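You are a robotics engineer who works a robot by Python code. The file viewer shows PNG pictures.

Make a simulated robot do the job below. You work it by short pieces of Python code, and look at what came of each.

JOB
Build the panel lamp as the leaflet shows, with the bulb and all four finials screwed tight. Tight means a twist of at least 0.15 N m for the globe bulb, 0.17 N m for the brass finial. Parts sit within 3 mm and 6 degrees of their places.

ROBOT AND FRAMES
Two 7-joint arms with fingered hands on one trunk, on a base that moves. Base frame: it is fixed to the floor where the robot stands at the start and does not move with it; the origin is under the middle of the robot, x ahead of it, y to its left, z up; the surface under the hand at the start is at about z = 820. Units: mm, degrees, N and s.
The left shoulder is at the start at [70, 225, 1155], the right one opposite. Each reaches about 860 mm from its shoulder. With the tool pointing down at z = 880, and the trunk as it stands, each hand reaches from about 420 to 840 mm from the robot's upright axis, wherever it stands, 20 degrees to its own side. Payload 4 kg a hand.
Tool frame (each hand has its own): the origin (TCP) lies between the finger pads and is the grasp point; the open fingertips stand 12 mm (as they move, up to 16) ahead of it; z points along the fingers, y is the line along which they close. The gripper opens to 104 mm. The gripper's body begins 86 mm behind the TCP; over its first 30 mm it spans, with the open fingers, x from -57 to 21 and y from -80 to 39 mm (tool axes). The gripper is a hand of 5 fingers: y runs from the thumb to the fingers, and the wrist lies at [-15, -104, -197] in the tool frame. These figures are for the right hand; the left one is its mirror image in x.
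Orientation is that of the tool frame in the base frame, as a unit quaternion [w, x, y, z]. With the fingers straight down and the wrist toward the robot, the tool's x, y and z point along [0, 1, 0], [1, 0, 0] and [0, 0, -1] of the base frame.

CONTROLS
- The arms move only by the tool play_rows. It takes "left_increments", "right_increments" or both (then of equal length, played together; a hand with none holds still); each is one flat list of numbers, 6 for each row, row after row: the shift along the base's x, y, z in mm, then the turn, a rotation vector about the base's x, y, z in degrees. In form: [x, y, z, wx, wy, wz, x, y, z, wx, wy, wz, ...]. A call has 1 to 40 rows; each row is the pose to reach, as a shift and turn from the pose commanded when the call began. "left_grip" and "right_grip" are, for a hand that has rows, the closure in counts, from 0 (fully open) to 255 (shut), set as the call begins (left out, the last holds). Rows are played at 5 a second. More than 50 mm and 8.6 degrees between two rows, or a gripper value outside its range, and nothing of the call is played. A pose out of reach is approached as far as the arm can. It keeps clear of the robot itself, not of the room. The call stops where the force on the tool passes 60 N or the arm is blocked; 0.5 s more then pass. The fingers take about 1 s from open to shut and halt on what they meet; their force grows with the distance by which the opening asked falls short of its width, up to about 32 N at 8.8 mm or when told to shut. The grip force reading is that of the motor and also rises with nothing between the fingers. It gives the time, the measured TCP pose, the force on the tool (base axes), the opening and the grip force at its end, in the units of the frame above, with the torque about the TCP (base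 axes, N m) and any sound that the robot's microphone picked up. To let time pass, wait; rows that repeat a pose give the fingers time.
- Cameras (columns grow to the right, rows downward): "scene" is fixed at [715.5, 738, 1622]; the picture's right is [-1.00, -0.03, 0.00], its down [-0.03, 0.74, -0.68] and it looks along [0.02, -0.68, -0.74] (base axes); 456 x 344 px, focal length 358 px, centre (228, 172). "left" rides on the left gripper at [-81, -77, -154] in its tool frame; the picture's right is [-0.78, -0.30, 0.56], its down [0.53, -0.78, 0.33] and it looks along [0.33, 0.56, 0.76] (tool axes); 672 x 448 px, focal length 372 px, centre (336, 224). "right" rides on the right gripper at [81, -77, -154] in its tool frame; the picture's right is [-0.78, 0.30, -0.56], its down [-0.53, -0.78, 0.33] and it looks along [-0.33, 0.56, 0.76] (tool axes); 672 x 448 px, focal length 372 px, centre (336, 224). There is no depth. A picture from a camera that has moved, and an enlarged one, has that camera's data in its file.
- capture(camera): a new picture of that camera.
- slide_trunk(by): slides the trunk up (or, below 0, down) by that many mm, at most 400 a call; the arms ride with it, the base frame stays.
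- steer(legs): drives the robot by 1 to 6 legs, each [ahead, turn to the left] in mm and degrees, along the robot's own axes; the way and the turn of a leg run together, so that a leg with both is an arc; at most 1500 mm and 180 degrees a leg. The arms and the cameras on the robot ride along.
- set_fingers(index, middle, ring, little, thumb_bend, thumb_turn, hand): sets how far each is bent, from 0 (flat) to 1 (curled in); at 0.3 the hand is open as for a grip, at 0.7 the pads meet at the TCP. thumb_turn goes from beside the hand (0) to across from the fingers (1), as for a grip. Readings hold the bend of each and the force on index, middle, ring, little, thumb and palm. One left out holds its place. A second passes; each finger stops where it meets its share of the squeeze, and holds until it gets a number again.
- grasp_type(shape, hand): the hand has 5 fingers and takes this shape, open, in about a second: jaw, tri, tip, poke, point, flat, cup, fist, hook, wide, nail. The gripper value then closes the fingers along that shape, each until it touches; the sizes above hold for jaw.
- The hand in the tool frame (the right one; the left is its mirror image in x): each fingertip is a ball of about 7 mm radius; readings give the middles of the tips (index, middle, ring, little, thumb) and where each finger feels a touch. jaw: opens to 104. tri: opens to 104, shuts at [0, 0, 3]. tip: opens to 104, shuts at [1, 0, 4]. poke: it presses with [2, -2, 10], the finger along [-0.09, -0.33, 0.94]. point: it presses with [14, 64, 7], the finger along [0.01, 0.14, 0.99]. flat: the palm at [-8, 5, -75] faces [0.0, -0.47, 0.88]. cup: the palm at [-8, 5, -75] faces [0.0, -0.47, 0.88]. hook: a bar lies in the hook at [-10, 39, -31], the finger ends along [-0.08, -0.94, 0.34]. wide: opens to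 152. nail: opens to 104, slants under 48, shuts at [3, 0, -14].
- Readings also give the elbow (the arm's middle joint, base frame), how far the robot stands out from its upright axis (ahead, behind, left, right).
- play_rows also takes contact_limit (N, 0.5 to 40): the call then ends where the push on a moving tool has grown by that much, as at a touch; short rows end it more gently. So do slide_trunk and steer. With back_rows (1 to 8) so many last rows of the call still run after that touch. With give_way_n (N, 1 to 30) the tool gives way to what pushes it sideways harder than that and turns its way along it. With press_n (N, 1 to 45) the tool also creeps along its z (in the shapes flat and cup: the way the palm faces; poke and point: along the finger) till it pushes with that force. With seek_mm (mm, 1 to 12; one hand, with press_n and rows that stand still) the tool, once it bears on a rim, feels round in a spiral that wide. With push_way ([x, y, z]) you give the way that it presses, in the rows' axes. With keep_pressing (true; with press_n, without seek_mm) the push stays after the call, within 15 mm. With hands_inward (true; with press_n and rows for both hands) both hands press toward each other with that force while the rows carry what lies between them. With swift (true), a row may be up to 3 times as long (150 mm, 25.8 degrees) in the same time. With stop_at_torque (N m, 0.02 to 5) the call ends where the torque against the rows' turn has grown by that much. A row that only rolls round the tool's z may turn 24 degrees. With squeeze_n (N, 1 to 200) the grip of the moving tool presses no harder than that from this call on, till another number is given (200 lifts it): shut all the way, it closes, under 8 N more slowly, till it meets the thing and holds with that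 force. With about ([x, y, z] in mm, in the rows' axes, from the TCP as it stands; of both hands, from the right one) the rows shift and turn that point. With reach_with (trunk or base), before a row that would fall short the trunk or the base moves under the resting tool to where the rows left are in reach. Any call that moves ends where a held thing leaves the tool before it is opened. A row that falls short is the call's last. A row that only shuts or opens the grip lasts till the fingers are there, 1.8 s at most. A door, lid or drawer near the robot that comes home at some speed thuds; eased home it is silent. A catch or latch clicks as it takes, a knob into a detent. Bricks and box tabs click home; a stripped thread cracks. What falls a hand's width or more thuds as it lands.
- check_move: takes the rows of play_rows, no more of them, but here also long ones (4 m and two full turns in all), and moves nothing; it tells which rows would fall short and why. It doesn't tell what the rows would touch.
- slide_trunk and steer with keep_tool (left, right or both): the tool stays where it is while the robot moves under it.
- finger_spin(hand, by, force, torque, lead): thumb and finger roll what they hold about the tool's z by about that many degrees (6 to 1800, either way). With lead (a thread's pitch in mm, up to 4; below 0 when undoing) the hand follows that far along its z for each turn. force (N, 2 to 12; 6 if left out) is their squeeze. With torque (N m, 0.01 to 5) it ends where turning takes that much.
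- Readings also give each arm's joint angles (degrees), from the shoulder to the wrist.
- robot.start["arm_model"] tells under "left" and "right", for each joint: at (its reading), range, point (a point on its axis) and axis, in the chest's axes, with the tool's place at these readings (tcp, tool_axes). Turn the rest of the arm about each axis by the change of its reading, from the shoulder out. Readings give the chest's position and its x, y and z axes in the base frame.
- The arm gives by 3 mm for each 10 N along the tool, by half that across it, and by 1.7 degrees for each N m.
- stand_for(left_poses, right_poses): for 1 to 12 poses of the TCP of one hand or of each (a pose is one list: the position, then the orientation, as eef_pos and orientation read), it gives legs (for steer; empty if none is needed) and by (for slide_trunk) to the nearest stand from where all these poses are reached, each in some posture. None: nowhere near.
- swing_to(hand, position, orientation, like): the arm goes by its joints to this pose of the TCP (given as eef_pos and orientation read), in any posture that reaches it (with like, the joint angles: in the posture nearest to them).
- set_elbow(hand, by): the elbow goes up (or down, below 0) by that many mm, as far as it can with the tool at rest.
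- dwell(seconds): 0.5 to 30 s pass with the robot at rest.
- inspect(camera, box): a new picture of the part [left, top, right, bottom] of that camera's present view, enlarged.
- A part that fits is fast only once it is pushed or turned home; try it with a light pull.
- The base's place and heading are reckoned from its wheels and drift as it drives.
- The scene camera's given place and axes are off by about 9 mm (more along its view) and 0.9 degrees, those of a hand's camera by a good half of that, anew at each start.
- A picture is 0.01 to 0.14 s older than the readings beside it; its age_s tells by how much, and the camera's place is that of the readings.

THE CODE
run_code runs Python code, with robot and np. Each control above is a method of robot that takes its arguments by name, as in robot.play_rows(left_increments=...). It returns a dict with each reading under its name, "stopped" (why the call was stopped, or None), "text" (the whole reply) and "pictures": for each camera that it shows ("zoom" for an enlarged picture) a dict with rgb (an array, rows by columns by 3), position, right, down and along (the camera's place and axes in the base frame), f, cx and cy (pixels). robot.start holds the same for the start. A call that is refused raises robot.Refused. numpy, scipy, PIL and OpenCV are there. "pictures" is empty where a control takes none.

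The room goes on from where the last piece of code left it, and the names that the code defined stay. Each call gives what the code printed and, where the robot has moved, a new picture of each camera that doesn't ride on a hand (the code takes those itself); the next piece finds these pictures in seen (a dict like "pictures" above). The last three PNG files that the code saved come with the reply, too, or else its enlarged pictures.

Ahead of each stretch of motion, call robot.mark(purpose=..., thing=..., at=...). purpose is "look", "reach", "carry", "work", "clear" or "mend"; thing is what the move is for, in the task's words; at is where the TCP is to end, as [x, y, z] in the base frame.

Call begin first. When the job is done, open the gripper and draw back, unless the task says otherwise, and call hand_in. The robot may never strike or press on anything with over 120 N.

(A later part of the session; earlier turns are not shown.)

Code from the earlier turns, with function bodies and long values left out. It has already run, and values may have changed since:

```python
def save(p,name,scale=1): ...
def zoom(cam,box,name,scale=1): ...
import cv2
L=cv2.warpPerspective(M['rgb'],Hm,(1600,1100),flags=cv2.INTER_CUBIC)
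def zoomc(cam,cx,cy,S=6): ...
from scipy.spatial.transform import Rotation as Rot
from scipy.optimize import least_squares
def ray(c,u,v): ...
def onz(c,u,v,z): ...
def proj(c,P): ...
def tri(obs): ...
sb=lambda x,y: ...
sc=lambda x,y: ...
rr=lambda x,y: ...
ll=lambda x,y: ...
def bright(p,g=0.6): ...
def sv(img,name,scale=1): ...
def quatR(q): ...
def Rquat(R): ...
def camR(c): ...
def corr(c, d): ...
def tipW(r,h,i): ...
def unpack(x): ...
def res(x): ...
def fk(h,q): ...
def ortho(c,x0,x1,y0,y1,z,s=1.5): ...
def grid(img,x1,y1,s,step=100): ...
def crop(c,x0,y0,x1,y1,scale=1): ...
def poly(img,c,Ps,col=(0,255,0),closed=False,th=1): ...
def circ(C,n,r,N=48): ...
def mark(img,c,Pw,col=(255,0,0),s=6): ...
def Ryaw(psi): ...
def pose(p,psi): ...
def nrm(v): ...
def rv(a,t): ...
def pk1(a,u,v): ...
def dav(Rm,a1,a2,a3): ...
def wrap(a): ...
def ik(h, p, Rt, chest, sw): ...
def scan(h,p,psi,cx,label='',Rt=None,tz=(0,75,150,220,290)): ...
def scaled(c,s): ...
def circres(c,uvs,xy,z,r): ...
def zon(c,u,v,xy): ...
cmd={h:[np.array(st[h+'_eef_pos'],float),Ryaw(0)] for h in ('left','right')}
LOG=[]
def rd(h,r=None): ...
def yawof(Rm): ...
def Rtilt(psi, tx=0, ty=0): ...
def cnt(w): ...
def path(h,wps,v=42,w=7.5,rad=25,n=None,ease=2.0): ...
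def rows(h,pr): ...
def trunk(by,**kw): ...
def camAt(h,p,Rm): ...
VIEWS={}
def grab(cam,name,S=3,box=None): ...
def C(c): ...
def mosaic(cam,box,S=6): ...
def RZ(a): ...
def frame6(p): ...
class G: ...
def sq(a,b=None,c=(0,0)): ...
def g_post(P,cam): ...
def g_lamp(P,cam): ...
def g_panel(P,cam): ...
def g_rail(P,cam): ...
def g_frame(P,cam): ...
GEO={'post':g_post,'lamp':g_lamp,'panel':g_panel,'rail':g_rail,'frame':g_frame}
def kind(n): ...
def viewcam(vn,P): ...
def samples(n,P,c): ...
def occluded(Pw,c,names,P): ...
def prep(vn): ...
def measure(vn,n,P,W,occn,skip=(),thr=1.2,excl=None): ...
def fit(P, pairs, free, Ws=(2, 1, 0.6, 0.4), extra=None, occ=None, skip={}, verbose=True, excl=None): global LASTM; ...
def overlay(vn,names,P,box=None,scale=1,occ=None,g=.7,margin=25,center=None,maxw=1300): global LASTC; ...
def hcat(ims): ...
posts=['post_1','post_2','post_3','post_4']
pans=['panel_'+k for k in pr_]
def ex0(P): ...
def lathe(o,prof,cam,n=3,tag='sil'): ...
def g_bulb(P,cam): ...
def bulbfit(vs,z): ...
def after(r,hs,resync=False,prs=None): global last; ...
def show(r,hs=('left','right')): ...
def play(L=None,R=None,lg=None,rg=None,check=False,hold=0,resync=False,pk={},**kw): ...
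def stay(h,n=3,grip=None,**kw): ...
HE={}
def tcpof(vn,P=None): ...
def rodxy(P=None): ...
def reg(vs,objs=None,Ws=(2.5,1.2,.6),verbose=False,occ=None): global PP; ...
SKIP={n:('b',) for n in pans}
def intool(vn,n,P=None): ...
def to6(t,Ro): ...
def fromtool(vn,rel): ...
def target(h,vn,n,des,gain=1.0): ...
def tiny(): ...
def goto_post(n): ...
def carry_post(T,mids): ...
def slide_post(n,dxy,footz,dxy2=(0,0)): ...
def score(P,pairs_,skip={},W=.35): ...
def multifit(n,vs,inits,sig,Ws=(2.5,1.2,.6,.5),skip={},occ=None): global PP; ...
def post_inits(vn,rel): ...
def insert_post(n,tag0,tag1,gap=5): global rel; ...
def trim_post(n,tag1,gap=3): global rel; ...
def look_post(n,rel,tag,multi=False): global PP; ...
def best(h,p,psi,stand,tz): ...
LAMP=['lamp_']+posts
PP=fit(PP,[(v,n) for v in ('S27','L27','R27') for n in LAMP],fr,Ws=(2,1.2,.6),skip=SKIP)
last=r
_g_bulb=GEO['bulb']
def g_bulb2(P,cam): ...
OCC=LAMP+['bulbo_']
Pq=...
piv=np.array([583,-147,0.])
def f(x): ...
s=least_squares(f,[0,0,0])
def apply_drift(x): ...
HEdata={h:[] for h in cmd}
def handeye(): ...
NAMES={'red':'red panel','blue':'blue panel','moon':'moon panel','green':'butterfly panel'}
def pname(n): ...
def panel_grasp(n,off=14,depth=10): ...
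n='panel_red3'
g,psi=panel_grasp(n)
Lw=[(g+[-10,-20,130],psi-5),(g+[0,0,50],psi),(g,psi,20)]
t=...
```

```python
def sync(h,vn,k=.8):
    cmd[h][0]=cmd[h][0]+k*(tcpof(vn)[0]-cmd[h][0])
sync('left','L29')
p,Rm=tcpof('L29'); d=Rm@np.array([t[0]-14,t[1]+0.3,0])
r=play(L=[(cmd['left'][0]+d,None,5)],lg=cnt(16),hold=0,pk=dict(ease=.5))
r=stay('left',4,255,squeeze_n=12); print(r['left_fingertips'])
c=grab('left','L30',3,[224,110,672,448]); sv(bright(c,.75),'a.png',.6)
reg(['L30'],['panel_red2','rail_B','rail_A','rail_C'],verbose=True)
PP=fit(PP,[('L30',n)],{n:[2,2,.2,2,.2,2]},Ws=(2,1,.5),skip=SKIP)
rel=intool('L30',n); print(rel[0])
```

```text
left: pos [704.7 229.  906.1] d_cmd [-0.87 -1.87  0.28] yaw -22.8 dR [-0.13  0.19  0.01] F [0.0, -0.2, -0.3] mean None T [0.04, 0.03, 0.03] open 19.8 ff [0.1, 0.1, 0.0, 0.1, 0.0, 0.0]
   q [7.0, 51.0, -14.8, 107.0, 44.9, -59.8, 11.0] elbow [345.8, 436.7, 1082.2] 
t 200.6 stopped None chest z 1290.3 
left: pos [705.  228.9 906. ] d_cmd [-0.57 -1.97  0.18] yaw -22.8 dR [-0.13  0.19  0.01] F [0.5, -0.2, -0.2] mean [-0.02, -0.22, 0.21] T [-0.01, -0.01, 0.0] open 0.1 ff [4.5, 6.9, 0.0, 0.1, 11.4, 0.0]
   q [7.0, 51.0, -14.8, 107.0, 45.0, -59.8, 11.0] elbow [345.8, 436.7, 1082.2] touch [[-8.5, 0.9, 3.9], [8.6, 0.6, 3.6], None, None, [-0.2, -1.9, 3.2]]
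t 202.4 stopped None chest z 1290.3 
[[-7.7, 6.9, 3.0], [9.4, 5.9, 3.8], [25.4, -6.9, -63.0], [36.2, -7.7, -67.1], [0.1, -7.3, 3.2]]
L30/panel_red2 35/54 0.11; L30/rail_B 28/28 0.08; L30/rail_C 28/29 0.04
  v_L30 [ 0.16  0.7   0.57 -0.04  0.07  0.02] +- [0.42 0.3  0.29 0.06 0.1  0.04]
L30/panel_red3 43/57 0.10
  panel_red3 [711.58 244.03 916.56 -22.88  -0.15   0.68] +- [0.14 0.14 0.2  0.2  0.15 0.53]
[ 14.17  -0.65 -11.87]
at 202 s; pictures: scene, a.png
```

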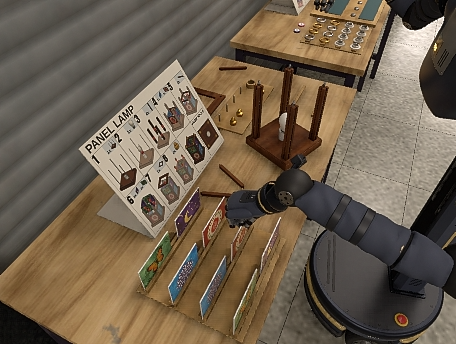

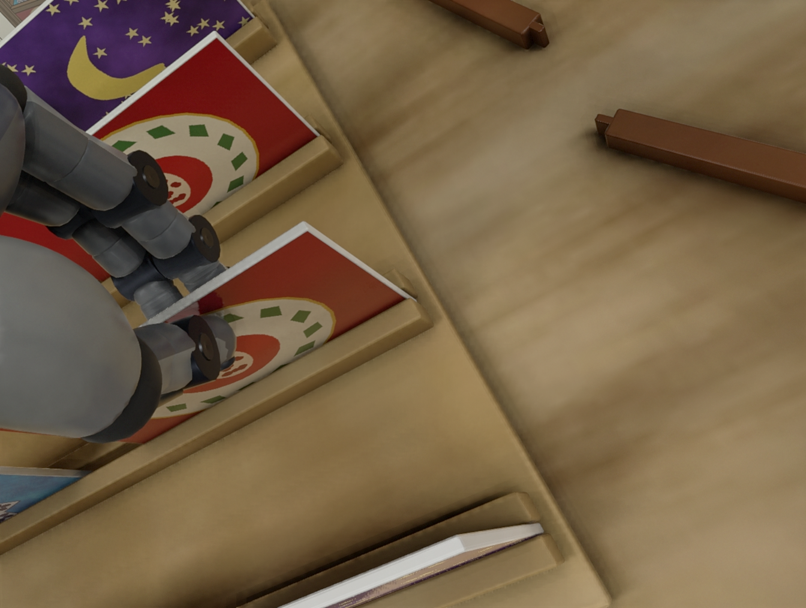

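```python
FACE={'NL':('post_3','post_2',-90),'FR':('post_4','post_1',-90),'FL':('post_2','post_1',-180),'NR':('post_3','post_4',-180)}
def slot(f,z=None):
    a,b,dy=FACE[f]; L_=PP['post'][3]; out=[]
    ca,cb=PP[a][:2],PP[b][:2]; d=np.append(nrm(cb-ca),0)
    for n_,dd in ((a,d),(b,-d)):
        t,Ro=frame6(PP[n_]); ax=[Ro[:,0],-Ro[:,0],Ro[:,1],-Ro[:,1]]; e=ax[int(np.argmax([x@dd for x in ax]))]
        out.append(t+Ro[:,2]*L_+8.5*e)
    c=(out[0]+out[1])/2; e=out[1]-out[0]
    yaw=np.degrees(np.arctan2(e[1],e[0]))-90; ref=PP['lamp_'][3]+dy
    yaw=ref+((yaw-ref+90)%180-90)
    return c,yaw
for f_ in FACE: print(f_,slot(f_))
def carry_panel(n,f,gap=19,mids=None,squeeze=None):
    c,yaw=slot(f); Rt=Ryaw(yaw); g=c+[0,0,gap+90]-Rt@rel[0]
    robot.mark(purpose='carry',thing=pname(n),at=[float(g[0]),float(g[1]),931. if ('red' in n or 'blue' in n) else 1032.])
    p0=cmd['left'][0]; y0=yawof(cmd['left'][1])
    hi=g[2]+22
    Lw=[(p0+[0,0,30],None,20),(p0+[0,0,115],None)]+(mids or [(np.append(p0[:2]+.5*(g-p0)[:2],hi),y0+.5*(yaw-y0))])+[(np.append(g[:2],hi),yaw),(g,yaw,12)]
    if play(L=Lw,check=True): return play(L=Lw,hold=2)
def look_panel(n,f,tag,multi=False,S=True,h='left'):
    global PP,rel
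    o='right' if h=='left' else 'left'
    own=h[0].upper()+tag; oth=o[0].upper()+tag
    grab(h,own,3,[224,100,672,448] if h=='left' else [0,100,448,448]); 
    c,yaw=slot(f); cc=VIEWS[oth]=dict(robot.capture(camera=o)['pictures'][o],cam=o)
    uv=proj(corr(cc,PP['cam_'+o]),np.array([v for v in rodxy().values()]+[c+[0,0,120],c+[0,0,-100]]))
    lo=uv.min(0)-25;hi=uv.max(0)+25
    grab(o,oth,3,[lo[0],lo[1],hi[0],hi[1]]); vs=[own,oth]
    if S: grab('scene','S'+tag,6,[245,15,335,127]); vs.append('S'+tag)
    PP.pop('v_'+own,None); PP[n]=fromtool(own,rel)
    reg([own,oth],LAMP,occ=OCC+[n]+PLACED)
    q=fromtool(own,rel); ini=[q]
    if multi:
        for dx,dy in ((3,0),(-3,0),(0,3),(0,-3)):
            ini.append(fromtool(own,(Rot.from_rotvec(np.radians([dx,dy,0])).apply(rel[0]),Rot.from_rotvec(np.radians([dx,dy,0])).as_matrix()@rel[1])))
    multifit(n,vs,ini,[3,3,3,3,3,3],Ws=(3,2,1.2,.6,.5),occ=OCC+PLACED)
    rel=intool(own,n); report(n,f); print('  in tool',rel[0],'tcp-cmd',tcpof(own)[0]-cmd[h][0])
    return vs
def report(n,f):
    c,yaw=slot(f); t,Ro=frame6(PP[n]); Rs=RZ(yaw)
    if kind(n)=='panel': e=[Rs.T@(t+Ro@[0,s*58,-90]-c) for s in (1,-1)]
    else: e=[Rs.T@(t+Ro@[0,s*58.5,0]-c) for s in (1,-1)]
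    print('  corners (normal, along, gap):',e[0],e[1],' rot',np.degrees(Rot.from_matrix(Rs.T@Ro).as_rotvec())); return e
PLACED=[]
f='NL'; r=carry_panel(n,f)
vs=look_panel(n,f,'31',True)
sv(hcat([overlay(v,[n]+list(FACE[f][:2]),PP,center=(slot(f)[0]+[0,0,40],105),maxw=520,occ=OCC+[n]) for v in vs]),'a.png')
```

```text
NL (array([ 536.19, -100.64, 1044.07]), np.float64(-45.49865821969127))
FR (array([ 627.03, -192.95, 1044.07]), np.float64(-45.456582667411205))
FL (array([ 628.34, -101.03, 1044.03]), np.float64(-135.34807221862354))
NR (array([ 535.08, -192.63, 1044.11]), np.float64(-135.48670209529146))
18 rows: ['every row is in reach']
left: pos [ 526.4 -110.9 1142.5] d_cmd [-0.14  0.13  1.31] yaw -45.3 dR [-0.26  0.02  0.17] F [0.0, 1.2, -0.2] mean [0.3, 0.04, -0.51] T [-0.01, -0.01, 0.02] open 0.1 ff [4.9, 6.2, 0.0, 0.1, 11.0, 0.0]
   q [75.2, 19.6, -66.0, 130.1, 55.6, -98.4, 62.3] elbow [576.9, 235.6, 1217.6] touch [[-7.9, 2.0, 2.5], [10.9, 0.8, 4.7], None, None, [1.4, -2.3, 3.1]]
t 206.5 stopped None chest z 1289.8 
L31/panel_red3 51/69 0.28; R31/panel_red3 44/72 0.15; S31/panel_red3 46/72 0.15
  panel_red3 [ 536.7  -101.55 1153.82  -42.98    2.14    1.89] +- [0.1  0.12 0.08 0.08 0.12 0.1 ]
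  corners (normal, along, gap): [-6.02 57.92 20.15] [ -0.93 -57.97  19.59]  rot [0.22 2.85 2.52]
  in tool [ 14.11  -0.33 -12.31] tcp-cmd [ 0.37 -0.74  0.37]
at 207 s; pictures: scene, a.png
```

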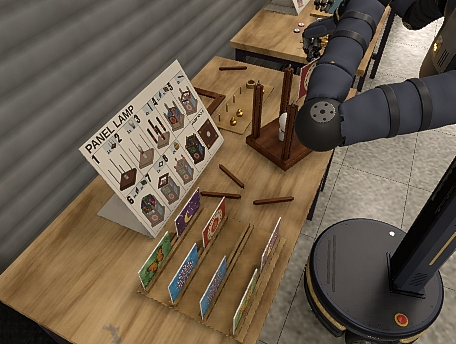

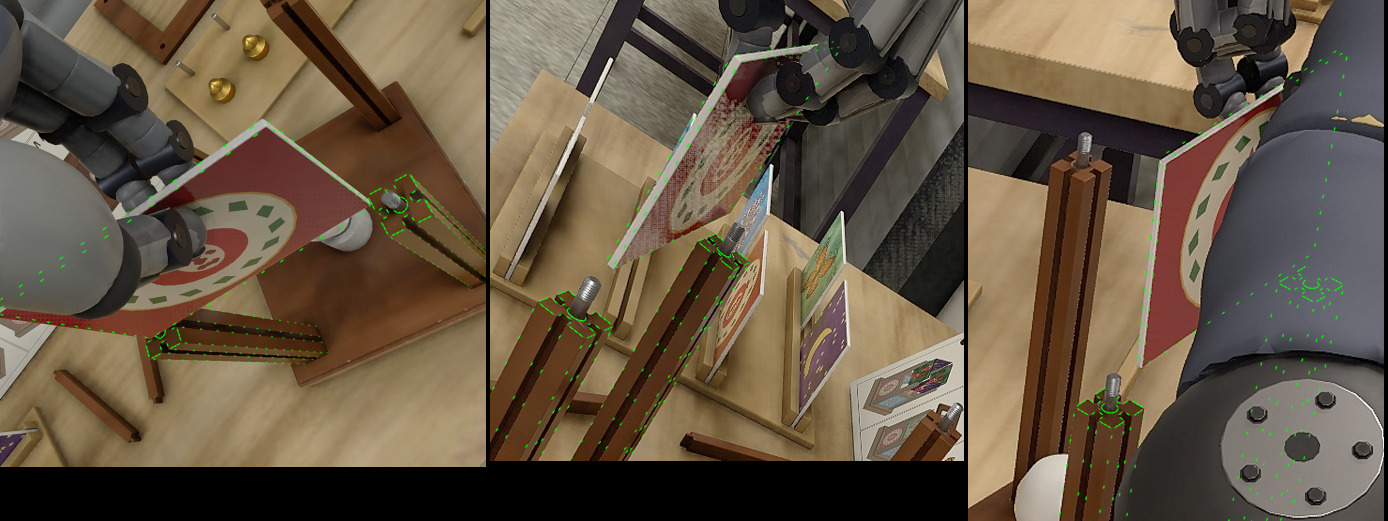

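```python
def capsules(r):
    out=[]
    ch=np.array(r['chest position']);Ax=np.array(r['chest axes']).T
    for h,sg in (('left',-1),('right',1)):
        p,Rm=rd(h,r);W=lambda q:p+Rm@(np.array(q,float)*[sg,1,1]);E=np.array(r[h+'_elbow']);Wr=W([-15,-104,-197]);S_=ch+Ax@[70,-225*sg,0]
        out+=[(S_,E,60),(E,Wr,50),(Wr,W([-15,-53,-129]),40),(W([-5,-40,-115]),W([0,25,-76]),20),(W([-30,-40,-115]),W([-35,20,-76]),22),(W([81,-77,-154])+Rm@[8*sg,-13,-18],Wr,12)]
        tp=np.array(r[h+'_fingertips'])*[sg,1,1]
        t=tp[4];k1=np.array([0,-45,-78.]);k2=np.array([t[0],t[1]*.6-30,-40]);k3=np.array([t[0],t[1]*.85-14,-15])
        out+=[(W(k1),W(k2),17),(W(k2),W(k3),11),(W(k3),W(t),9.5)]
        for i,x in enumerate((10,-8,-26,-42)):
            t=tp[i];k0=np.array([x,33,-72.])
            k1=np.array([(x+t[0])/2,.55*t[1]+30,-33]) if t[2]>-25 else np.array([x,25,-35.])
            out+=[(W(k0),W(k1),11),(W(k1),W(t),10 if t[2]>-25 else 14)]
    return out
def excl(vn,n,Pw,uv,c):
    caps=VIEWS[vn].get('caps'); o=np.zeros(len(Pw),bool)
    if caps is None: return o
    O=c['position'];d=Pw-O;Ld=np.linalg.norm(d,axis=1);d=d/Ld[:,None]
    for a,b,rad in caps:
        if min(np.linalg.norm(a-O),np.linalg.norm(b-O))<rad+22: continue
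        for s in np.linspace(0,1,max(int(np.linalg.norm(b-a)/rad*2),2)):
            q=a+s*(b-a)-O;t=d@q;o|=(t>0)&(t<Ld+rad*.3)&((q@q-t*t)<rad*rad)
    return o
_fit=fit
def fit(*a,**k):
    k.setdefault('excl',excl); return _fit(*a,**k)
_grab=grab
def grab(cam,name,S=3,box=None):
    c=_grab(cam,name,S,box); c['caps']=capsules(last)
    while len(VIEWS)>40:
        k=[k for k in VIEWS if k not in ('S1','L0','R0')][0]; VIEWS.pop(k); PP.pop('v_'+k,None)
    return c
def score(P,pairs_,skip={},W=.35):
    a=0
    for vn,n in pairs_:
        m=measure(vn,n,P,W,[n],skip.get(n,()),excl=excl)
        if m: a+=len(m['idx'])
    return a
def overlay(vn,names,P,box=None,scale=1,occ=None,g=.7,margin=25,center=None,maxw=1300):
    c=viewcam(vn,P)
    if center is not None:
        Pc,rad=center;uv=proj(c,Pc);rp=rad*c['f']/((np.array(Pc)-c['position'])@c['along']);box=[uv[0]-rp,uv[1]-rp,uv[0]+rp,uv[1]+rp];scale=maxw/(2*rp)
    if box is None:
        uv=np.concatenate([proj(c,samples(n,P,c)[0]) for n in names]);H,W=c['rgb'].shape[:2]
        box=[max(uv[:,0].min()-margin,0),max(uv[:,1].min()-margin,0),min(uv[:,0].max()+margin,W),min(uv[:,1].max()+margin,H)]
        scale=min(maxw/(box[2]-box[0]),maxw*.75/(box[3]-box[1]),4)
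    c=crop(c,*box,scale);img=bright(c,g)
    for n in names:
        Pw,Tw,o=samples(n,P,c);vis=~occluded(Pw,c,list(set(occ or names)|{n}),P)&~excl(vn,n,Pw,None,c)&~np.isin(o.tag,['bad'])
        for p,t in zip(Pw[vis],Tw[vis]):
            if (p-c['position'])@c['along']>20: poly(img,c,[p-t*.7,p+t*.7],(0,255,0))
    global LASTC;LASTC=c
    return img
for v in vs: VIEWS[v]['caps']=capsules(last)
reg(vs,LAMP,occ=OCC+[n],verbose=True)
PP=fit(PP,[(v,n) for v in vs],{n:[3,3,3,3,3,3],'panel':[.5,2,.3]},Ws=(2,1.2,.6,.5),occ=OCC)
report(n,f)
sv(hcat([overlay(v,[n]+list(FACE[f][:2]),PP,center=(slot(f)[0]+[0,0,50],95),maxw=760,occ=OCC+[n]) for v in vs[:2]]),'a.png')
```

```text
L31/lamp_ 37/43 0.10; L31/post_1 2/2 0.09; L31/post_2 89/92 0.10; L31/post_3 134/141 0.07; L31/post_4 131/137 0.13
  v_L31 [-0.02  0.44 -1.07 -0.02 -0.02 -0.03] +- [0.12 0.11 0.1  0.02 0.02 0.02]
R31/lamp_ 29/39 0.10; R31/post_1 69/73 0.09; R31/post_2 129/137 0.09; R31/post_3 73/80 0.07; R31/post_4 52/54 0.11
  v_R31 [ 0.37 -0.4  -1.15  0.1  -0.12 -0.01] +- [0.15 0.15 0.13 0.02 0.02 0.02]
L31/panel_red3 44/47 0.13; R31/panel_red3 57/62 0.07; S31/panel_red3 41/41 0.06
  panel_red3 [ 537.18 -100.68 1153.59  -42.44    1.44    1.95] +- [0.09 0.12 0.08 0.06 0.09 0.08]
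  panel [116.56  89.14   2.92] +- [0.23 0.21 0.08]
  corners (normal, along, gap): [-6.15 57.99 19.34] [  0.06 -57.84  19.86]  rot [-0.32  2.41  3.06]
at 207 s; pictures: a.png
```

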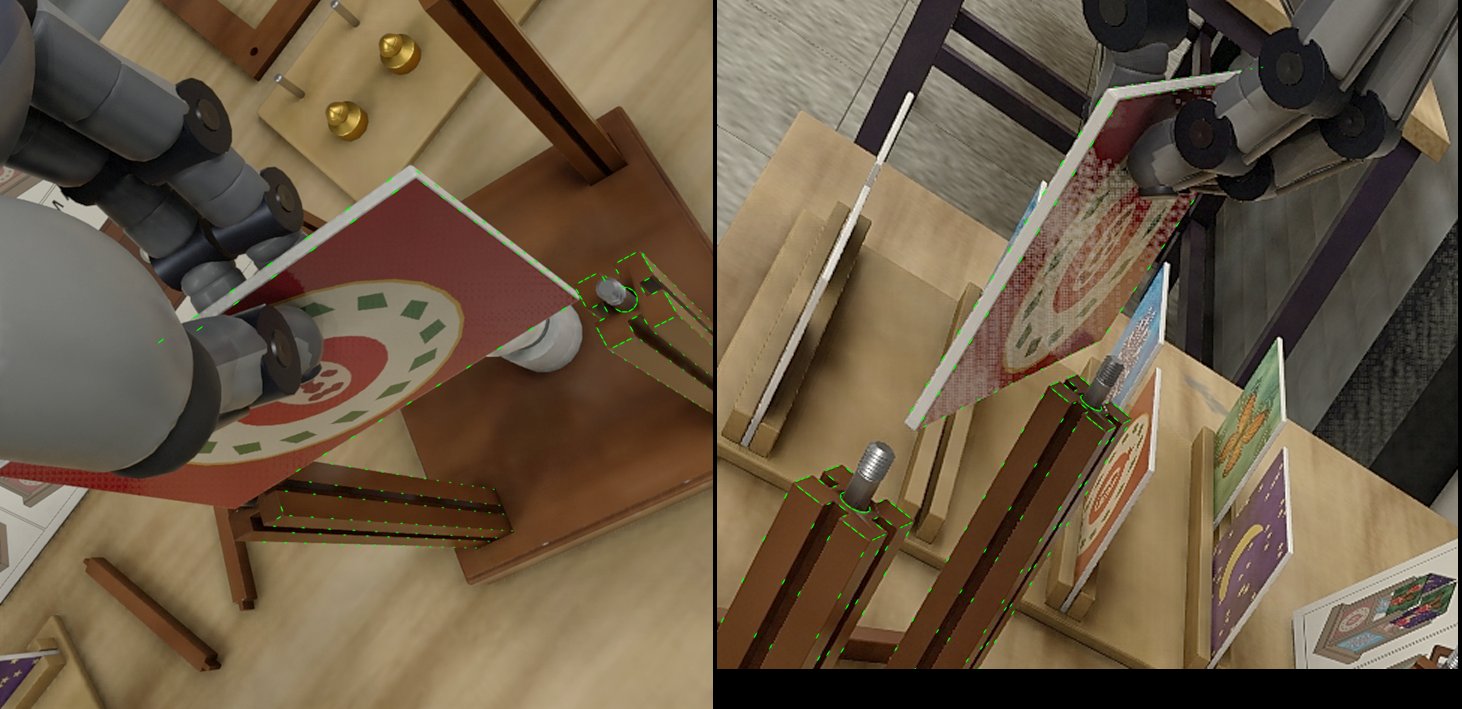

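```python
PP['panel']=np.array([116.3,89.5,2.95])
def report(n,f):
    c,yaw=slot(f); t,Ro=frame6(PP[n]); Rs=RZ(yaw)
    if kind(n)=='panel': e=[Rs.T@(t+Ro@[0,s*58,-PP['panel'][1]]-c) for s in (1,-1)]
    else: e=[Rs.T@(t+Ro@[0,s*58.5,0]-c) for s in (1,-1)]
    print('  corners (normal, along, gap):',e[0],e[1],' rot',np.degrees(Rot.from_matrix(Rs.T@Ro).as_rotvec())); return e
def square(n,f,vn,gap,h='left'):
    c,yaw=slot(f); H=PP['panel'][1] if kind(n)=='panel' else 0
    pt,Rt=target(h,vn,n,[c[0],c[1],c[2]+gap+H,yaw,0,0.05])
    return play(**{h[0].upper():[(pt,Rt,5)]},hold=2,pk=dict(w=1.5))
rel=intool('L31',n)
r=square(n,f,'L31',7)
vs=look_panel(n,f,'32')
sv(hcat([overlay(v,[n]+list(FACE[f][:2]),PP,center=(slot(f)[0]+[0,0,20],80),maxw=520,occ=OCC+[n]) for v in vs[:2]]),'a.png')
```

```text
left: pos [ 524.5 -110.2 1128.9] d_cmd [-0.85  0.56  0.78] yaw -48.4 dR [0.04 0.28 0.18] F [-1.3, 0.0, -0.9] mean [0.04, 0.01, -0.59] T [0.0, 0.0, 0.01] open 0.1 ff [4.5, 6.8, 0.0, 0.0, 11.4, 0.0]
   q [73.0, 21.8, -67.4, 132.1, 52.4, -94.8, 59.6] elbow [573.0, 249.5, 1206.1] touch [[-7.8, 1.1, 2.8], [9.3, 0.7, 4.2], None, None, [1.2, -1.2, 3.1]]
t 208.1 stopped None chest z 1289.8 
L32/panel_red3 42/46 0.09; R32/panel_red3 51/58 0.09; S32/panel_red3 46/50 0.11
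  panel_red3 [ 536.95  -99.88 1140.9   -45.31    0.39    0.13] +- [0.09 0.09 0.08 0.06 0.09 0.08]
  corners (normal, along, gap): [-0.78 59.36  7.52] [ -0.39 -56.64   7.15]  rot [0.18 0.37 0.19]
  in tool [ 14.97  -0.48 -12.03] tcp-cmd [1.09 0.2  0.75]
at 208 s; pictures: scene, a.png
```

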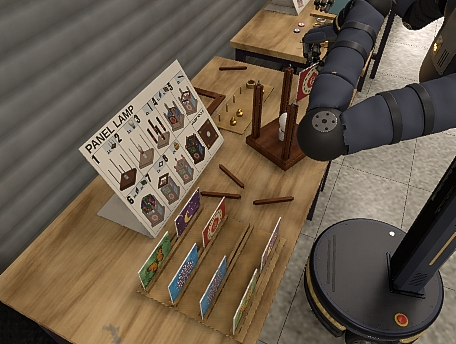

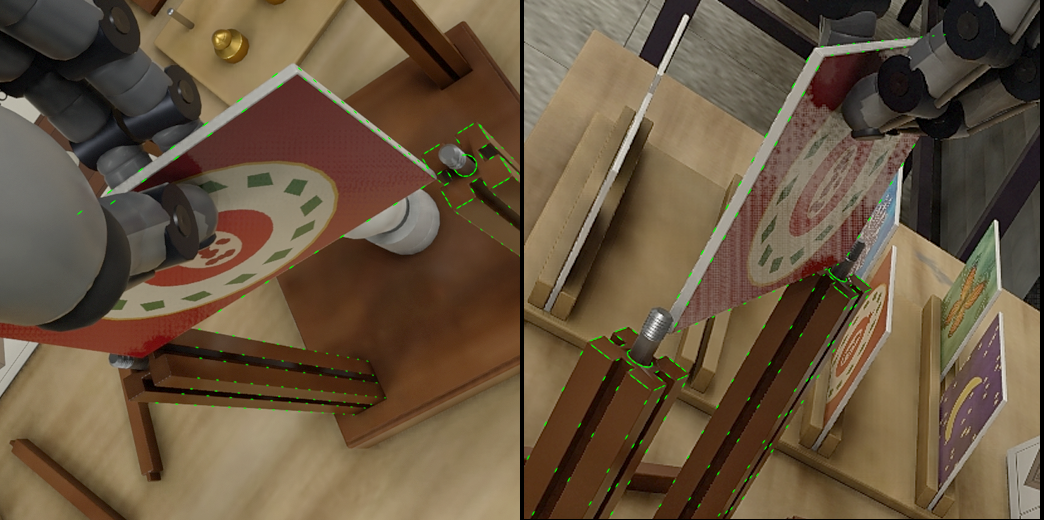

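```python
def errs(n,f):
    e=report(n,f); m=(e[0]+e[1])/2; m[2]=min(e[0][2],e[1][2]); return m,e
def trim(n,f,gap,h='left',k=.9):
    m,e=errs(n,f); Rs=RZ(slot(f)[1])
    d=Rs@np.array([-m[0]*k,-m[1]*k,gap-m[2]])
    return play(**{h[0].upper():[(cmd[h][0]+d,None,2.5)]},hold=2,pk=dict(ease=1))
r=trim(n,f,2.5)
vs=look_panel(n,f,'33'); tiny()
```

```text
corners (normal, along, gap): [-0.78 59.36  7.52] [ -0.39 -56.64   7.15]  rot [0.18 0.37 0.19]
left: pos [ 524.1 -111.4 1124.4] d_cmd [-0.75  0.59  0.93] yaw -48.4 dR [0.04 0.28 0.18] F [0.5, -0.1, -0.2] mean [-0.59, 0.11, -0.27] T [-0.02, 0.03, -0.03] open 0.1 ff [4.4, 7.2, 0.0, 0.1, 11.6, 0.1]
   q [72.5, 21.6, -68.1, 132.1, 51.4, -94.5, 59.7] elbow [571.0, 250.1, 1203.2] touch [[-7.5, 2.0, 3.7], [8.4, 0.5, 2.9], None, None, [1.9, -2.3, 3.6]]
t 209.2 stopped None chest z 1289.8 
L33/panel_red3 43/46 0.12; R33/panel_red3 52/58 0.09; S33/panel_red3 47/51 0.09
  panel_red3 [ 535.46 -101.61 1136.59  -45.3     1.27   -0.62] +- [0.08 0.09 0.07 0.05 0.09 0.08]
  corners (normal, along, gap): [-0.75 58.87  4.4 ] [ -0.36 -57.1    1.69]  rot [1.34 0.47 0.2 ]
  in tool [ 14.62  -0.74 -12.68] tcp-cmd [ 0.55 -0.28  0.45]
at 209 s; pictures: scene, a.png
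```

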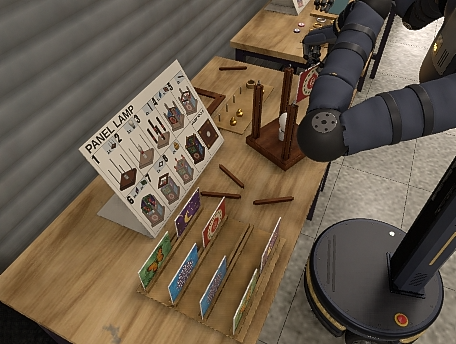

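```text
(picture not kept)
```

```python
print([l['left_fingertips'] for l in LOG[-3:]])
sv(hcat([overlay(v,[n]+list(FACE[f][:2]),PP,center=(slot(f)[0]+[0,0,40],85),maxw=520,occ=OCC+[n]) for v in vs]),'a.png')
for v in ('L31','L32','L33'):
    Pq=dict(PP); Pq[n]=fromtool(v,rel); Pq=fit(Pq,[(v,n)],{n:[1,1,1,2,2,2]},Ws=(2,1,.5),verbose=False); t,Ro=intool(v,n,Pq); print(v,t,np.degrees(Rot.from_matrix(Ro@Ryaw(0)).as_rotvec()))
```

```text
[[[-7.7, 6.2, 3.7], [9.7, 5.2, 3.9], [24.6, -4.6, -64.5], [36.4, -5.3, -70.9], [1.5, -7.2, 3.6]], [[-7.8, 7.3, 3.8], [9.7, 5.2, 3.9], [24.6, -4.6, -64.5], [36.4, -5.3, -70.9], [1.5, -7.2, 3.6]], [[-8.6, 5.8, 4.8], [9.1, 4.6, 4.4], [24.6, -4.6, -64.5], [36.4, -5.3, -70.9], [1.5, -7.2, 3.6]]]
L31 [ 14.63  -0.9  -12.63] [ 2.36  0.33 -2.94]
L32 [ 14.64  -0.81 -12.63] [ 2.46  0.46 -2.99]
L33 [ 14.56  -0.75 -12.68] [ 2.62  1.17 -2.77]
at 209 s; pictures: a.png
```

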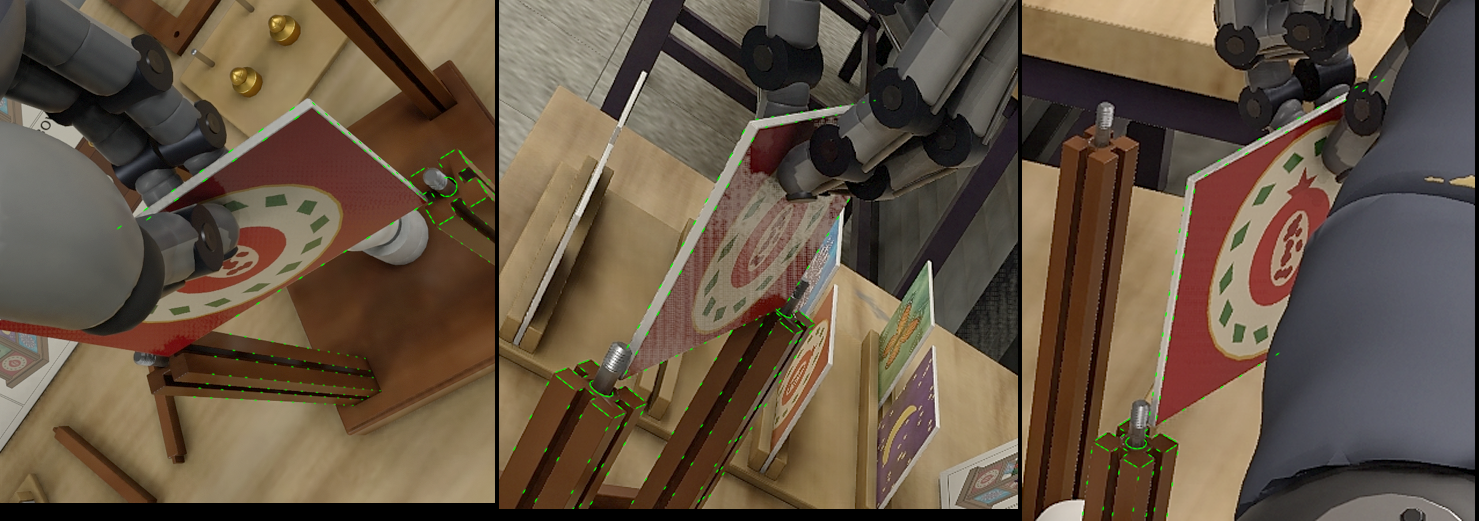

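```python
def enter(n,f,dn,da,depth=10,h='left',lim=1.5):
    m,e=errs(n,f); Rs=RZ(slot(f)[1]); p0=cmd[h][0]; d=Rs@np.array([dn,da,0.])
    return play(**{h[0].upper():[(p0+d+[0,0,-min(m[2]*.5,1.5)],None,1.2),(p0+d+[0,0,-m[2]-depth],None,1.5)]},contact_limit=lim,pk=dict(ease=.5))
r=enter(n,f,0.6,-0.6)
vs=look_panel(n,f,'34'); tiny()
```

```text
corners (normal, along, gap): [-0.75 58.87  4.4 ] [ -0.36 -57.1    1.69]  rot [1.34 0.47 0.2 ]
left: pos [ 523.5 -113.2 1112. ] d_cmd [-1.34 -0.36  0.22] yaw -48.3 dR [0.04 0.28 0.29] F [0.4, 0.0, -0.5] mean None T [-0.01, 0.03, 0.0] open 0.1 ff [4.4, 7.2, 0.1, 0.0, 11.6, 0.0]
   q [71.1, 21.9, -69.6, 132.1, 49.2, -93.5, 59.7] elbow [572.0, 248.8, 1194.3] touch [[-7.7, 1.5, 3.6], [9.5, 2.1, 2.9], None, None, [1.8, -1.4, 3.1]]
t 211.5 stopped None chest z 1289.8 
L34/panel_red3 41/45 0.12; R34/panel_red3 48/55 0.09; S34/panel_red3 44/48 0.09
  panel_red3 [ 535.49 -102.79 1124.29  -45.28    1.38   -0.64] +- [0.08 0.09 0.07 0.05 0.09 0.09]
  corners (normal, along, gap): [-0.   58.2  -7.81] [  0.42 -57.76 -10.69]  rot [1.42 0.53 0.21]
  in tool [ 14.65  -0.69 -12.69] tcp-cmd [ 0.55 -0.59 -0.18]
at 212 s; pictures: scene, a.png
```

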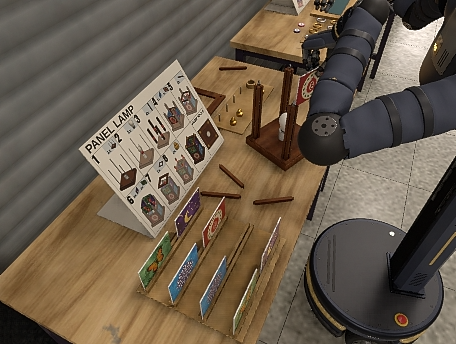

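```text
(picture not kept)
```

```python
def slide(n,f,vn,zfloor,h='left',lim=4):
    c,yaw=slot(f); H=PP['panel'][1] if kind(n)=='panel' else 0
    zb=PP[n][2]-H
    mk=lambda z:target(h,vn,n,[c[0],c[1],z+H,yaw,0,0.05])
    z1=max(zb-25,zfloor+8)
    wp=[mk(z1)+(10,),mk(zfloor+5)+(20,),mk(zfloor-4)+(1.5,)]
    a={h[0].upper():wp}
    if play(**a,check=True,pk=dict(ease=.5)):
        r=play(**a,contact_limit=lim,pk=dict(ease=.5)); p,Rm=rd(h); print('bottom z about',(p+Rm@rel[0])[2]-H); return r
r=slide(n,f,'L34',850.9)
c=grab('right','R35',3,[50,0,400,330]); sv(bright(c,.75),'a.png',.6)
```

```text
17 rows: ['every row is in reach']
left: pos [ 523.9 -112.1  929.9] d_cmd [-1.45 -1.14  0.01] yaw -48.8 dR [ 0.11 -0.18 -0.03] F [1.0, 0.5, 1.0] mean None T [-0.01, 0.01, -0.03] open 0.1 ff [5.5, 7.3, 0.0, 0.0, 12.7, 0.0]
   q [50.5, 28.2, -86.2, 123.3, 20.4, -71.6, 57.3] elbow [506.5, 295.5, 1100.1] touch [[-8.9, 1.8, 3.1], [7.4, 0.8, 4.0], None, None, [-0.4, -1.9, 3.1]]
t 220.4 stopped stopped in row 17 (left hand): the force on the tool changed by as much as was asked; the commanded pose now lies on the row's line, as far along as the tool got chest z 1292.5 
bottom z about 852.815584894218
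at 220 s; pictures: scene, a.png
```

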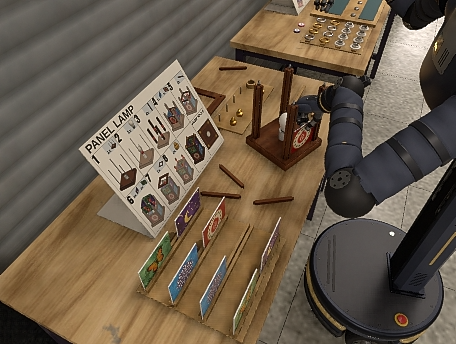

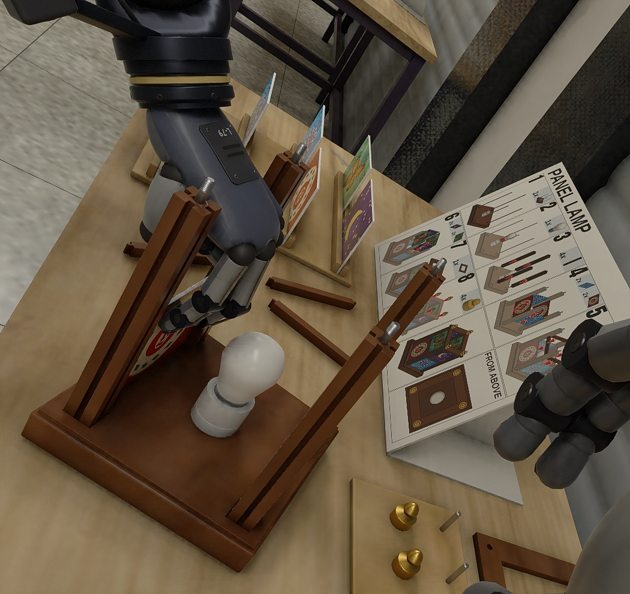

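```python
def placed(n,f,zfloor):
    c,yaw=slot(f); H=PP['panel'][1] if kind(n)=='panel' else 0
    PP[n]=np.array([c[0],c[1],zfloor+H,yaw,0,0.05]); PLACED.append(n)
    if n in RACK: RACK.remove(n)
RACK=list(pans)
def release_and_go(n_old,g,psi,thing,h='left',open_=24,open2=30,zc=1095,approach=50):
    p0=cmd[h][0]; y0=yawof(cmd[h][1]); psi=y0+wrap(psi-y0)
    mid=p0+.45*(g-p0); mid[2]=zc
    wp=[(p0+[0,0,25],None,20),(np.append(p0[:2],zc-5),None,35),(mid,y0+.5*(psi-y0)),(g+[0,0,approach+30],psi),(g+[0,0,approach],psi,30),(g,psi,16)]
    a={h[0].upper():wp}
    if not play(**a,check=True): return None
    robot.mark(purpose='clear',thing=n_old,at=[float(p0[0]),float(p0[1]),float(zc)])
    stay(h,2,cnt(open_))
    robot.mark(purpose='reach',thing=thing,at=[float(v) for v in g])
    return play(**a,**{h[0]+'g':cnt(open2)},hold=2)
def look_rack(n,tag):
    global rel
    v='L'+tag; c=grab('left',v,3,[224,0,672,448])
    reg([v],RACK+[k for k in ('rail_A','rail_B','rail_C') if k not in PLACED],verbose=False)
    print([(m['n'],len(m['idx']),m['tot']) for m in LASTM],PP['v_'+v])
    rel=intool(v,n); print('in tool',rel[0],'yaw',yawof(tcpof(v)[1]),'tcp-cmd',tcpof(v)[0]-cmd['left'][0]); return v
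def check_placed(ns,tag,scene=True):
    global PP
    vs=['R'+tag]; grab('right','R'+tag,3,[50,0,400,330])
    if scene: grab('scene','S'+tag,6,[245,60,335,172]); vs.append('S'+tag)
    reg(vs,LAMP,occ=OCC+PLACED)
    fr={k:[.3,.3,1,2,.1,.1] for k in posts}; fr['lamp_']=[1,1,0,1,0,0]
    fr.update({k:[.7,.7,3,.5,.7,.7] for k in ns}); fr['v_R'+tag]=([.3,.3,.3,.05,.05,.05],PP['v_R'+tag])
    PP=fit(PP,[(v,k) for v in vs for k in LAMP+ns],fr,Ws=(2,1.2,.6),skip={k:('b',) for k in posts},occ=OCC+PLACED,verbose=False)
    print([(m['v'],m['n'],len(m['idx']),m['tot']) for m in LASTM if m['n'] in ns])
    for k in LAMP+ns: print('  ',k,PP[k])
    return vs
placed(n,f,850.9)
n='panel_red2'; g,psi=panel_grasp(n)
r=release_and_go('red panel',g,psi,pname(n))
v=look_rack(n,'36'); vs=check_placed(['panel_red3'],'36')
sv(hcat([bright(crop(VIEWS[v],0,0,2000,2000,.4),.75),bright(VIEWS['S36'],.75)]),'a.png')
```

```text
22 rows: ['every row is in reach']
left: pos [ 523.8 -112.3  929.6] d_cmd [-1.55 -1.34 -0.29] yaw -48.8 dR [ 0.11 -0.18 -0.03] F [-0.1, -0.7, 0.1] mean [0.09, -0.12, 0.4] T [-0.05, -0.01, 0.01] open 24.6 ff [0.0, 0.0, 0.0, 0.0, 0.1, 0.0]
   q [50.5, 28.2, -86.2, 123.3, 20.4, -71.5, 57.3] elbow [506.5, 295.5, 1100.1] 
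t 222.1 stopped None chest z 1292.6 
left: pos [773.6 201.5 905.6] d_cmd [-1.56 -0.48 -0.95] yaw -22.7 dR [-0.29  0.22  0.15] F [-0.6, -0.4, 0.0] mean [-0.03, -0.16, 0.14] T [0.02, -0.01, 0.0] open 29.8 ff [0.0, 0.0, 0.1, 0.0, 0.1, 0.0]
   q [47.7, 59.3, -65.5, 93.0, 53.1, -44.0, 26.6] elbow [445.8, 440.9, 1172.0] 
t 227.0 stopped None chest z 1290.3 
[('panel_moonF', 32, 36), ('panel_red2', 35, 40), ('rail_A', 51, 52), ('rail_B', 61, 65), ('rail_C', 18, 19)] [ 0.76  0.94 -0.39  0.03 -0.03 -0.01]
in tool [ 13.26   0.2  -11.91] yaw -22.631403750783313 tcp-cmd [ 0.11  0.64 -1.79]
[('R36', 'panel_red3', 33, 35), ('S36', 'panel_red3', 30, 31)]
   lamp_ [ 581.66 -146.59  850.93   44.46   -0.      0.06]
   post_1 [ 673.74 -147.55  847.38   42.2    -0.02   -0.02]
   post_2 [582.32 -54.55 847.39  44.26   0.01  -0.02]
   post_3 [ 489.3  -146.05  847.49   44.49   -0.07   -0.  ]
   post_4 [ 580.76 -238.8   847.43   45.66   -0.03   -0.01]
   panel_red3 [ 535.49 -100.57  940.89  -45.61   -0.03    0.09]
at 227 s; pictures: scene, a.png
```

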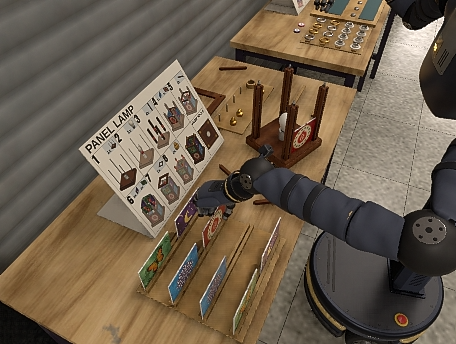

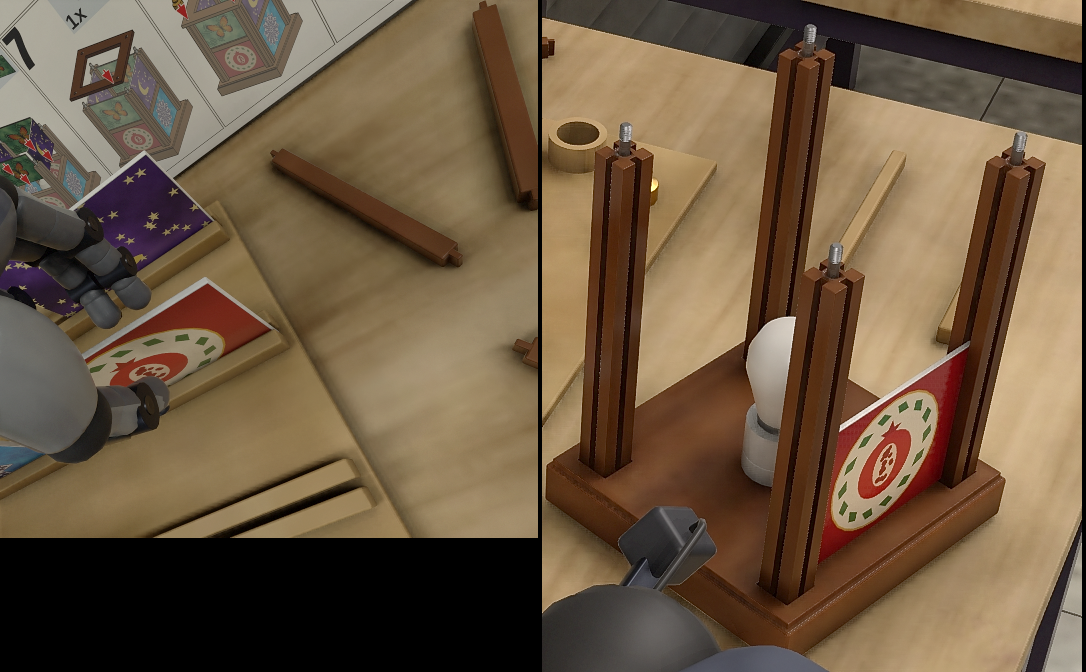

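```python
PP['panel'][1]=89.9
def faceimg(vn,n,side,s=4):
    t,Ro=frame6(PP[n]); c=viewcam(vn,PP)
    ys=np.linspace(58,-58,116*s)*(-side); zs=np.linspace(0,-90,90*s); Y,Z=np.meshgrid(ys,zs)
    Pw=np.stack([np.full_like(Y,side*1.5),Y,Z],-1)@Ro.T+t; uv=proj(c,Pw).astype(np.float32)-.5
    return cv2.remap(bright(c,.75),uv[...,0],uv[...,1],cv2.INTER_CUBIC)
grab('right','R37',6,[120,130,232,280]); PP['v_R37']=PP['v_R36']
a=faceimg('S36','panel_red3',-1); b=faceimg('R37','panel_red3',1)
Lz=zoomc('left',262,36,6)
sv(hcat([a,b]),'a.png')
sv(L[690:1080,30:340],'b.png',2.2) if 'L' in dir() and hasattr(L,'shape') else None
sv(L[640:1060,950:1270],'c.png',2.2)
```

```text
at 227 s; pictures: a.png, b.png, c.png
```

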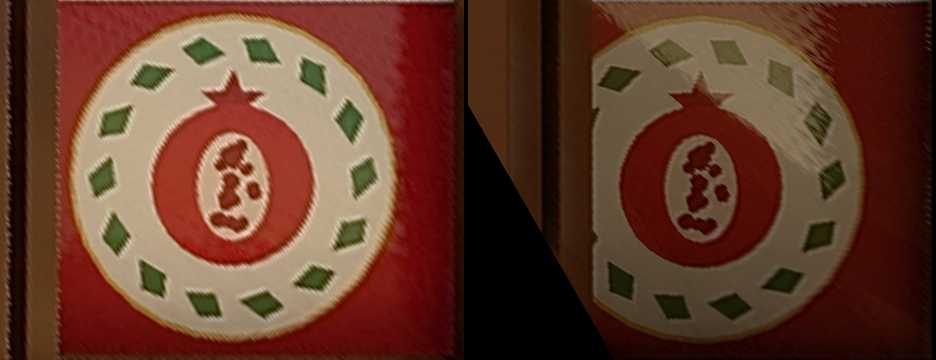

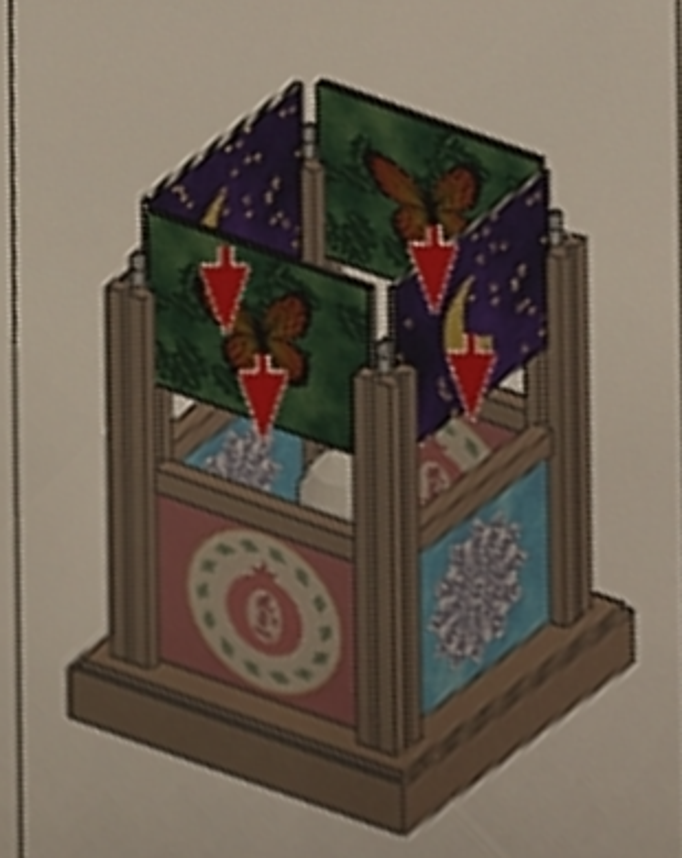

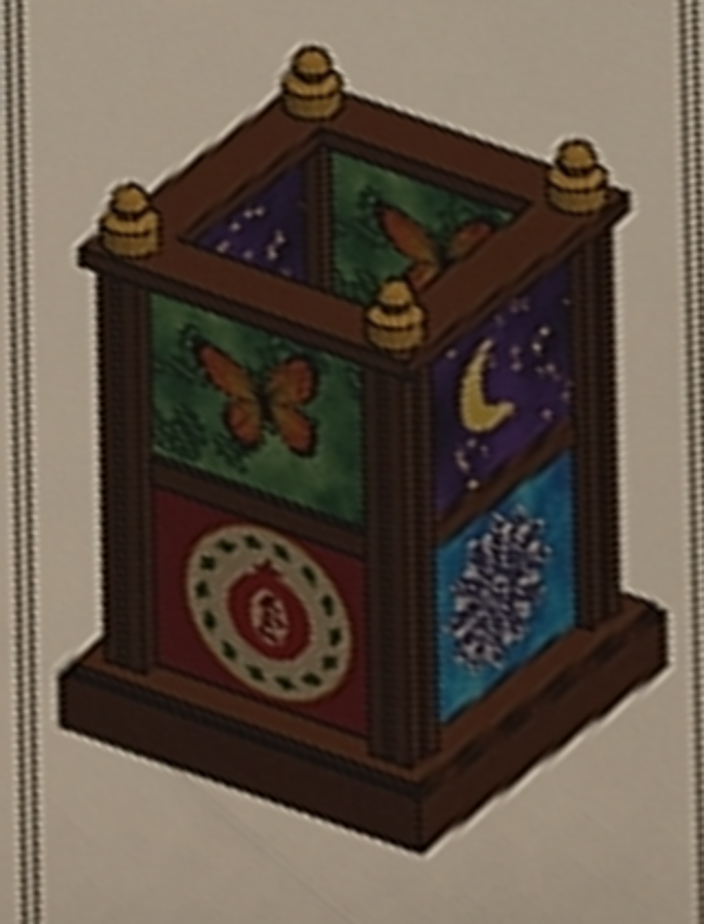

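```python
def grip_panel(n,v):
    global rel
    sync('left',v,.5); p,Rm=tcpof(v); t=rel[0]
    robot.mark(purpose='reach',thing=pname(n),at=[float(x) for x in p])
    d=np.array([t[0]-14,t[1]+0.3,0])
    if abs(d[0])>2.5 or abs(d[1])>1.0:
        play(L=[(cmd['left'][0]+Rm@d,None,5)],lg=cnt(16),pk=dict(ease=.5)); rel=(rel[0]-d,rel[1])
    r=stay('left',4,255,squeeze_n=12)
    return min(r['left_finger forces'][i] for i in (0,1,4))>1.5
def carry_panel(n,f,gap=19,mids=None):
    c,yaw=slot(f); Rt=Ryaw(yaw); g=c+[0,0,gap+90]-Rt@rel[0]
    robot.mark(purpose='carry',thing=pname(n),at=[float(g[0]),float(g[1]),929. if ('red' in n or 'blue' in n) else 1031.])
    p0=cmd['left'][0]; y0=yawof(cmd['left'][1]); hi=g[2]+25
    Lw=[(p0+[0,0,30],None,20),(p0+[0,0,115],None)]+(mids or [(np.append(p0[:2]+.4*(g-p0)[:2],hi),y0+.4*(yaw-y0))])+[(np.append(g[:2],hi),yaw),(g,yaw,12)]
    if play(L=Lw,check=True): return play(L=Lw,hold=2)
def ov(n,f,vs,w=420): sv(hcat([overlay(v,[n]+list(FACE[f][:2]),PP,center=(slot(f)[0]+[0,0,40],90),maxw=w,occ=OCC+[n]) for v in vs]),'a.png')
if grip_panel(n,v):
    f='FR'; r=carry_panel(n,f); vs=look_panel(n,f,'38',True); ov(n,f,vs)
```

```text
left: pos [773.5 201.5 906.1] d_cmd [-1.71 -0.8   0.45] yaw -22.7 dR [-0.22  0.13  0.15] F [-0.2, -0.2, 0.3] mean [-0.12, -0.04, 0.26] T [0.0, -0.03, -0.09] open 0.1 ff [3.9, 8.9, 0.0, 0.1, 12.5, 0.1]
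   q [47.7, 59.3, -65.4, 93.1, 53.1, -44.0, 26.5] elbow [445.8, 440.9, 1172.0] touch [[-8.3, 0.8, 4.3], [8.8, 1.3, 4.1], None, None, [-0.5, -2.1, 2.1]]
t 229.3 stopped None chest z 1290.3 
20 rows: ['every row is in reach']
left: pos [ 614.  -203.6 1141.8] d_cmd [-3.43 -1.54  0.58] yaw -45.1 dR [-0.15  0.06  0.38] F [-0.6, 0.1, -0.2] mean [0.02, 0.14, -0.45] T [0.02, 0.01, -0.01] open 0.1 ff [4.9, 7.0, 0.1, 0.0, 11.9, 0.0]
   q [79.6, 9.2, -70.2, 102.2, 53.9, -86.4, 50.3] elbow [583.3, 174.1, 1235.6] touch [[-9.1, 2.1, 4.2], [10.2, 0.0, 4.2], None, None, [1.7, -1.8, 2.9]]
t 234.1 stopped None chest z 1290.4 
L38/panel_red2 31/45 0.09; R38/panel_red2 48/68 0.29; S38/panel_red2 26/62 0.46
  panel_red2 [ 625.7  -194.52 1152.06  -44.61   -0.56   -2.95] +- [0.12 0.11 0.17 0.08 0.11 0.13]
  corners (normal, along, gap): [ 3.21 58.57 19.84] [  4.98 -57.37  16.46]  rot [ 1.69 -2.48  0.84]
  in tool [ 12.44   0.45 -10.05] tcp-cmd [-0.89 -0.97  0.85]
at 234 s; pictures: scene, a.png
```

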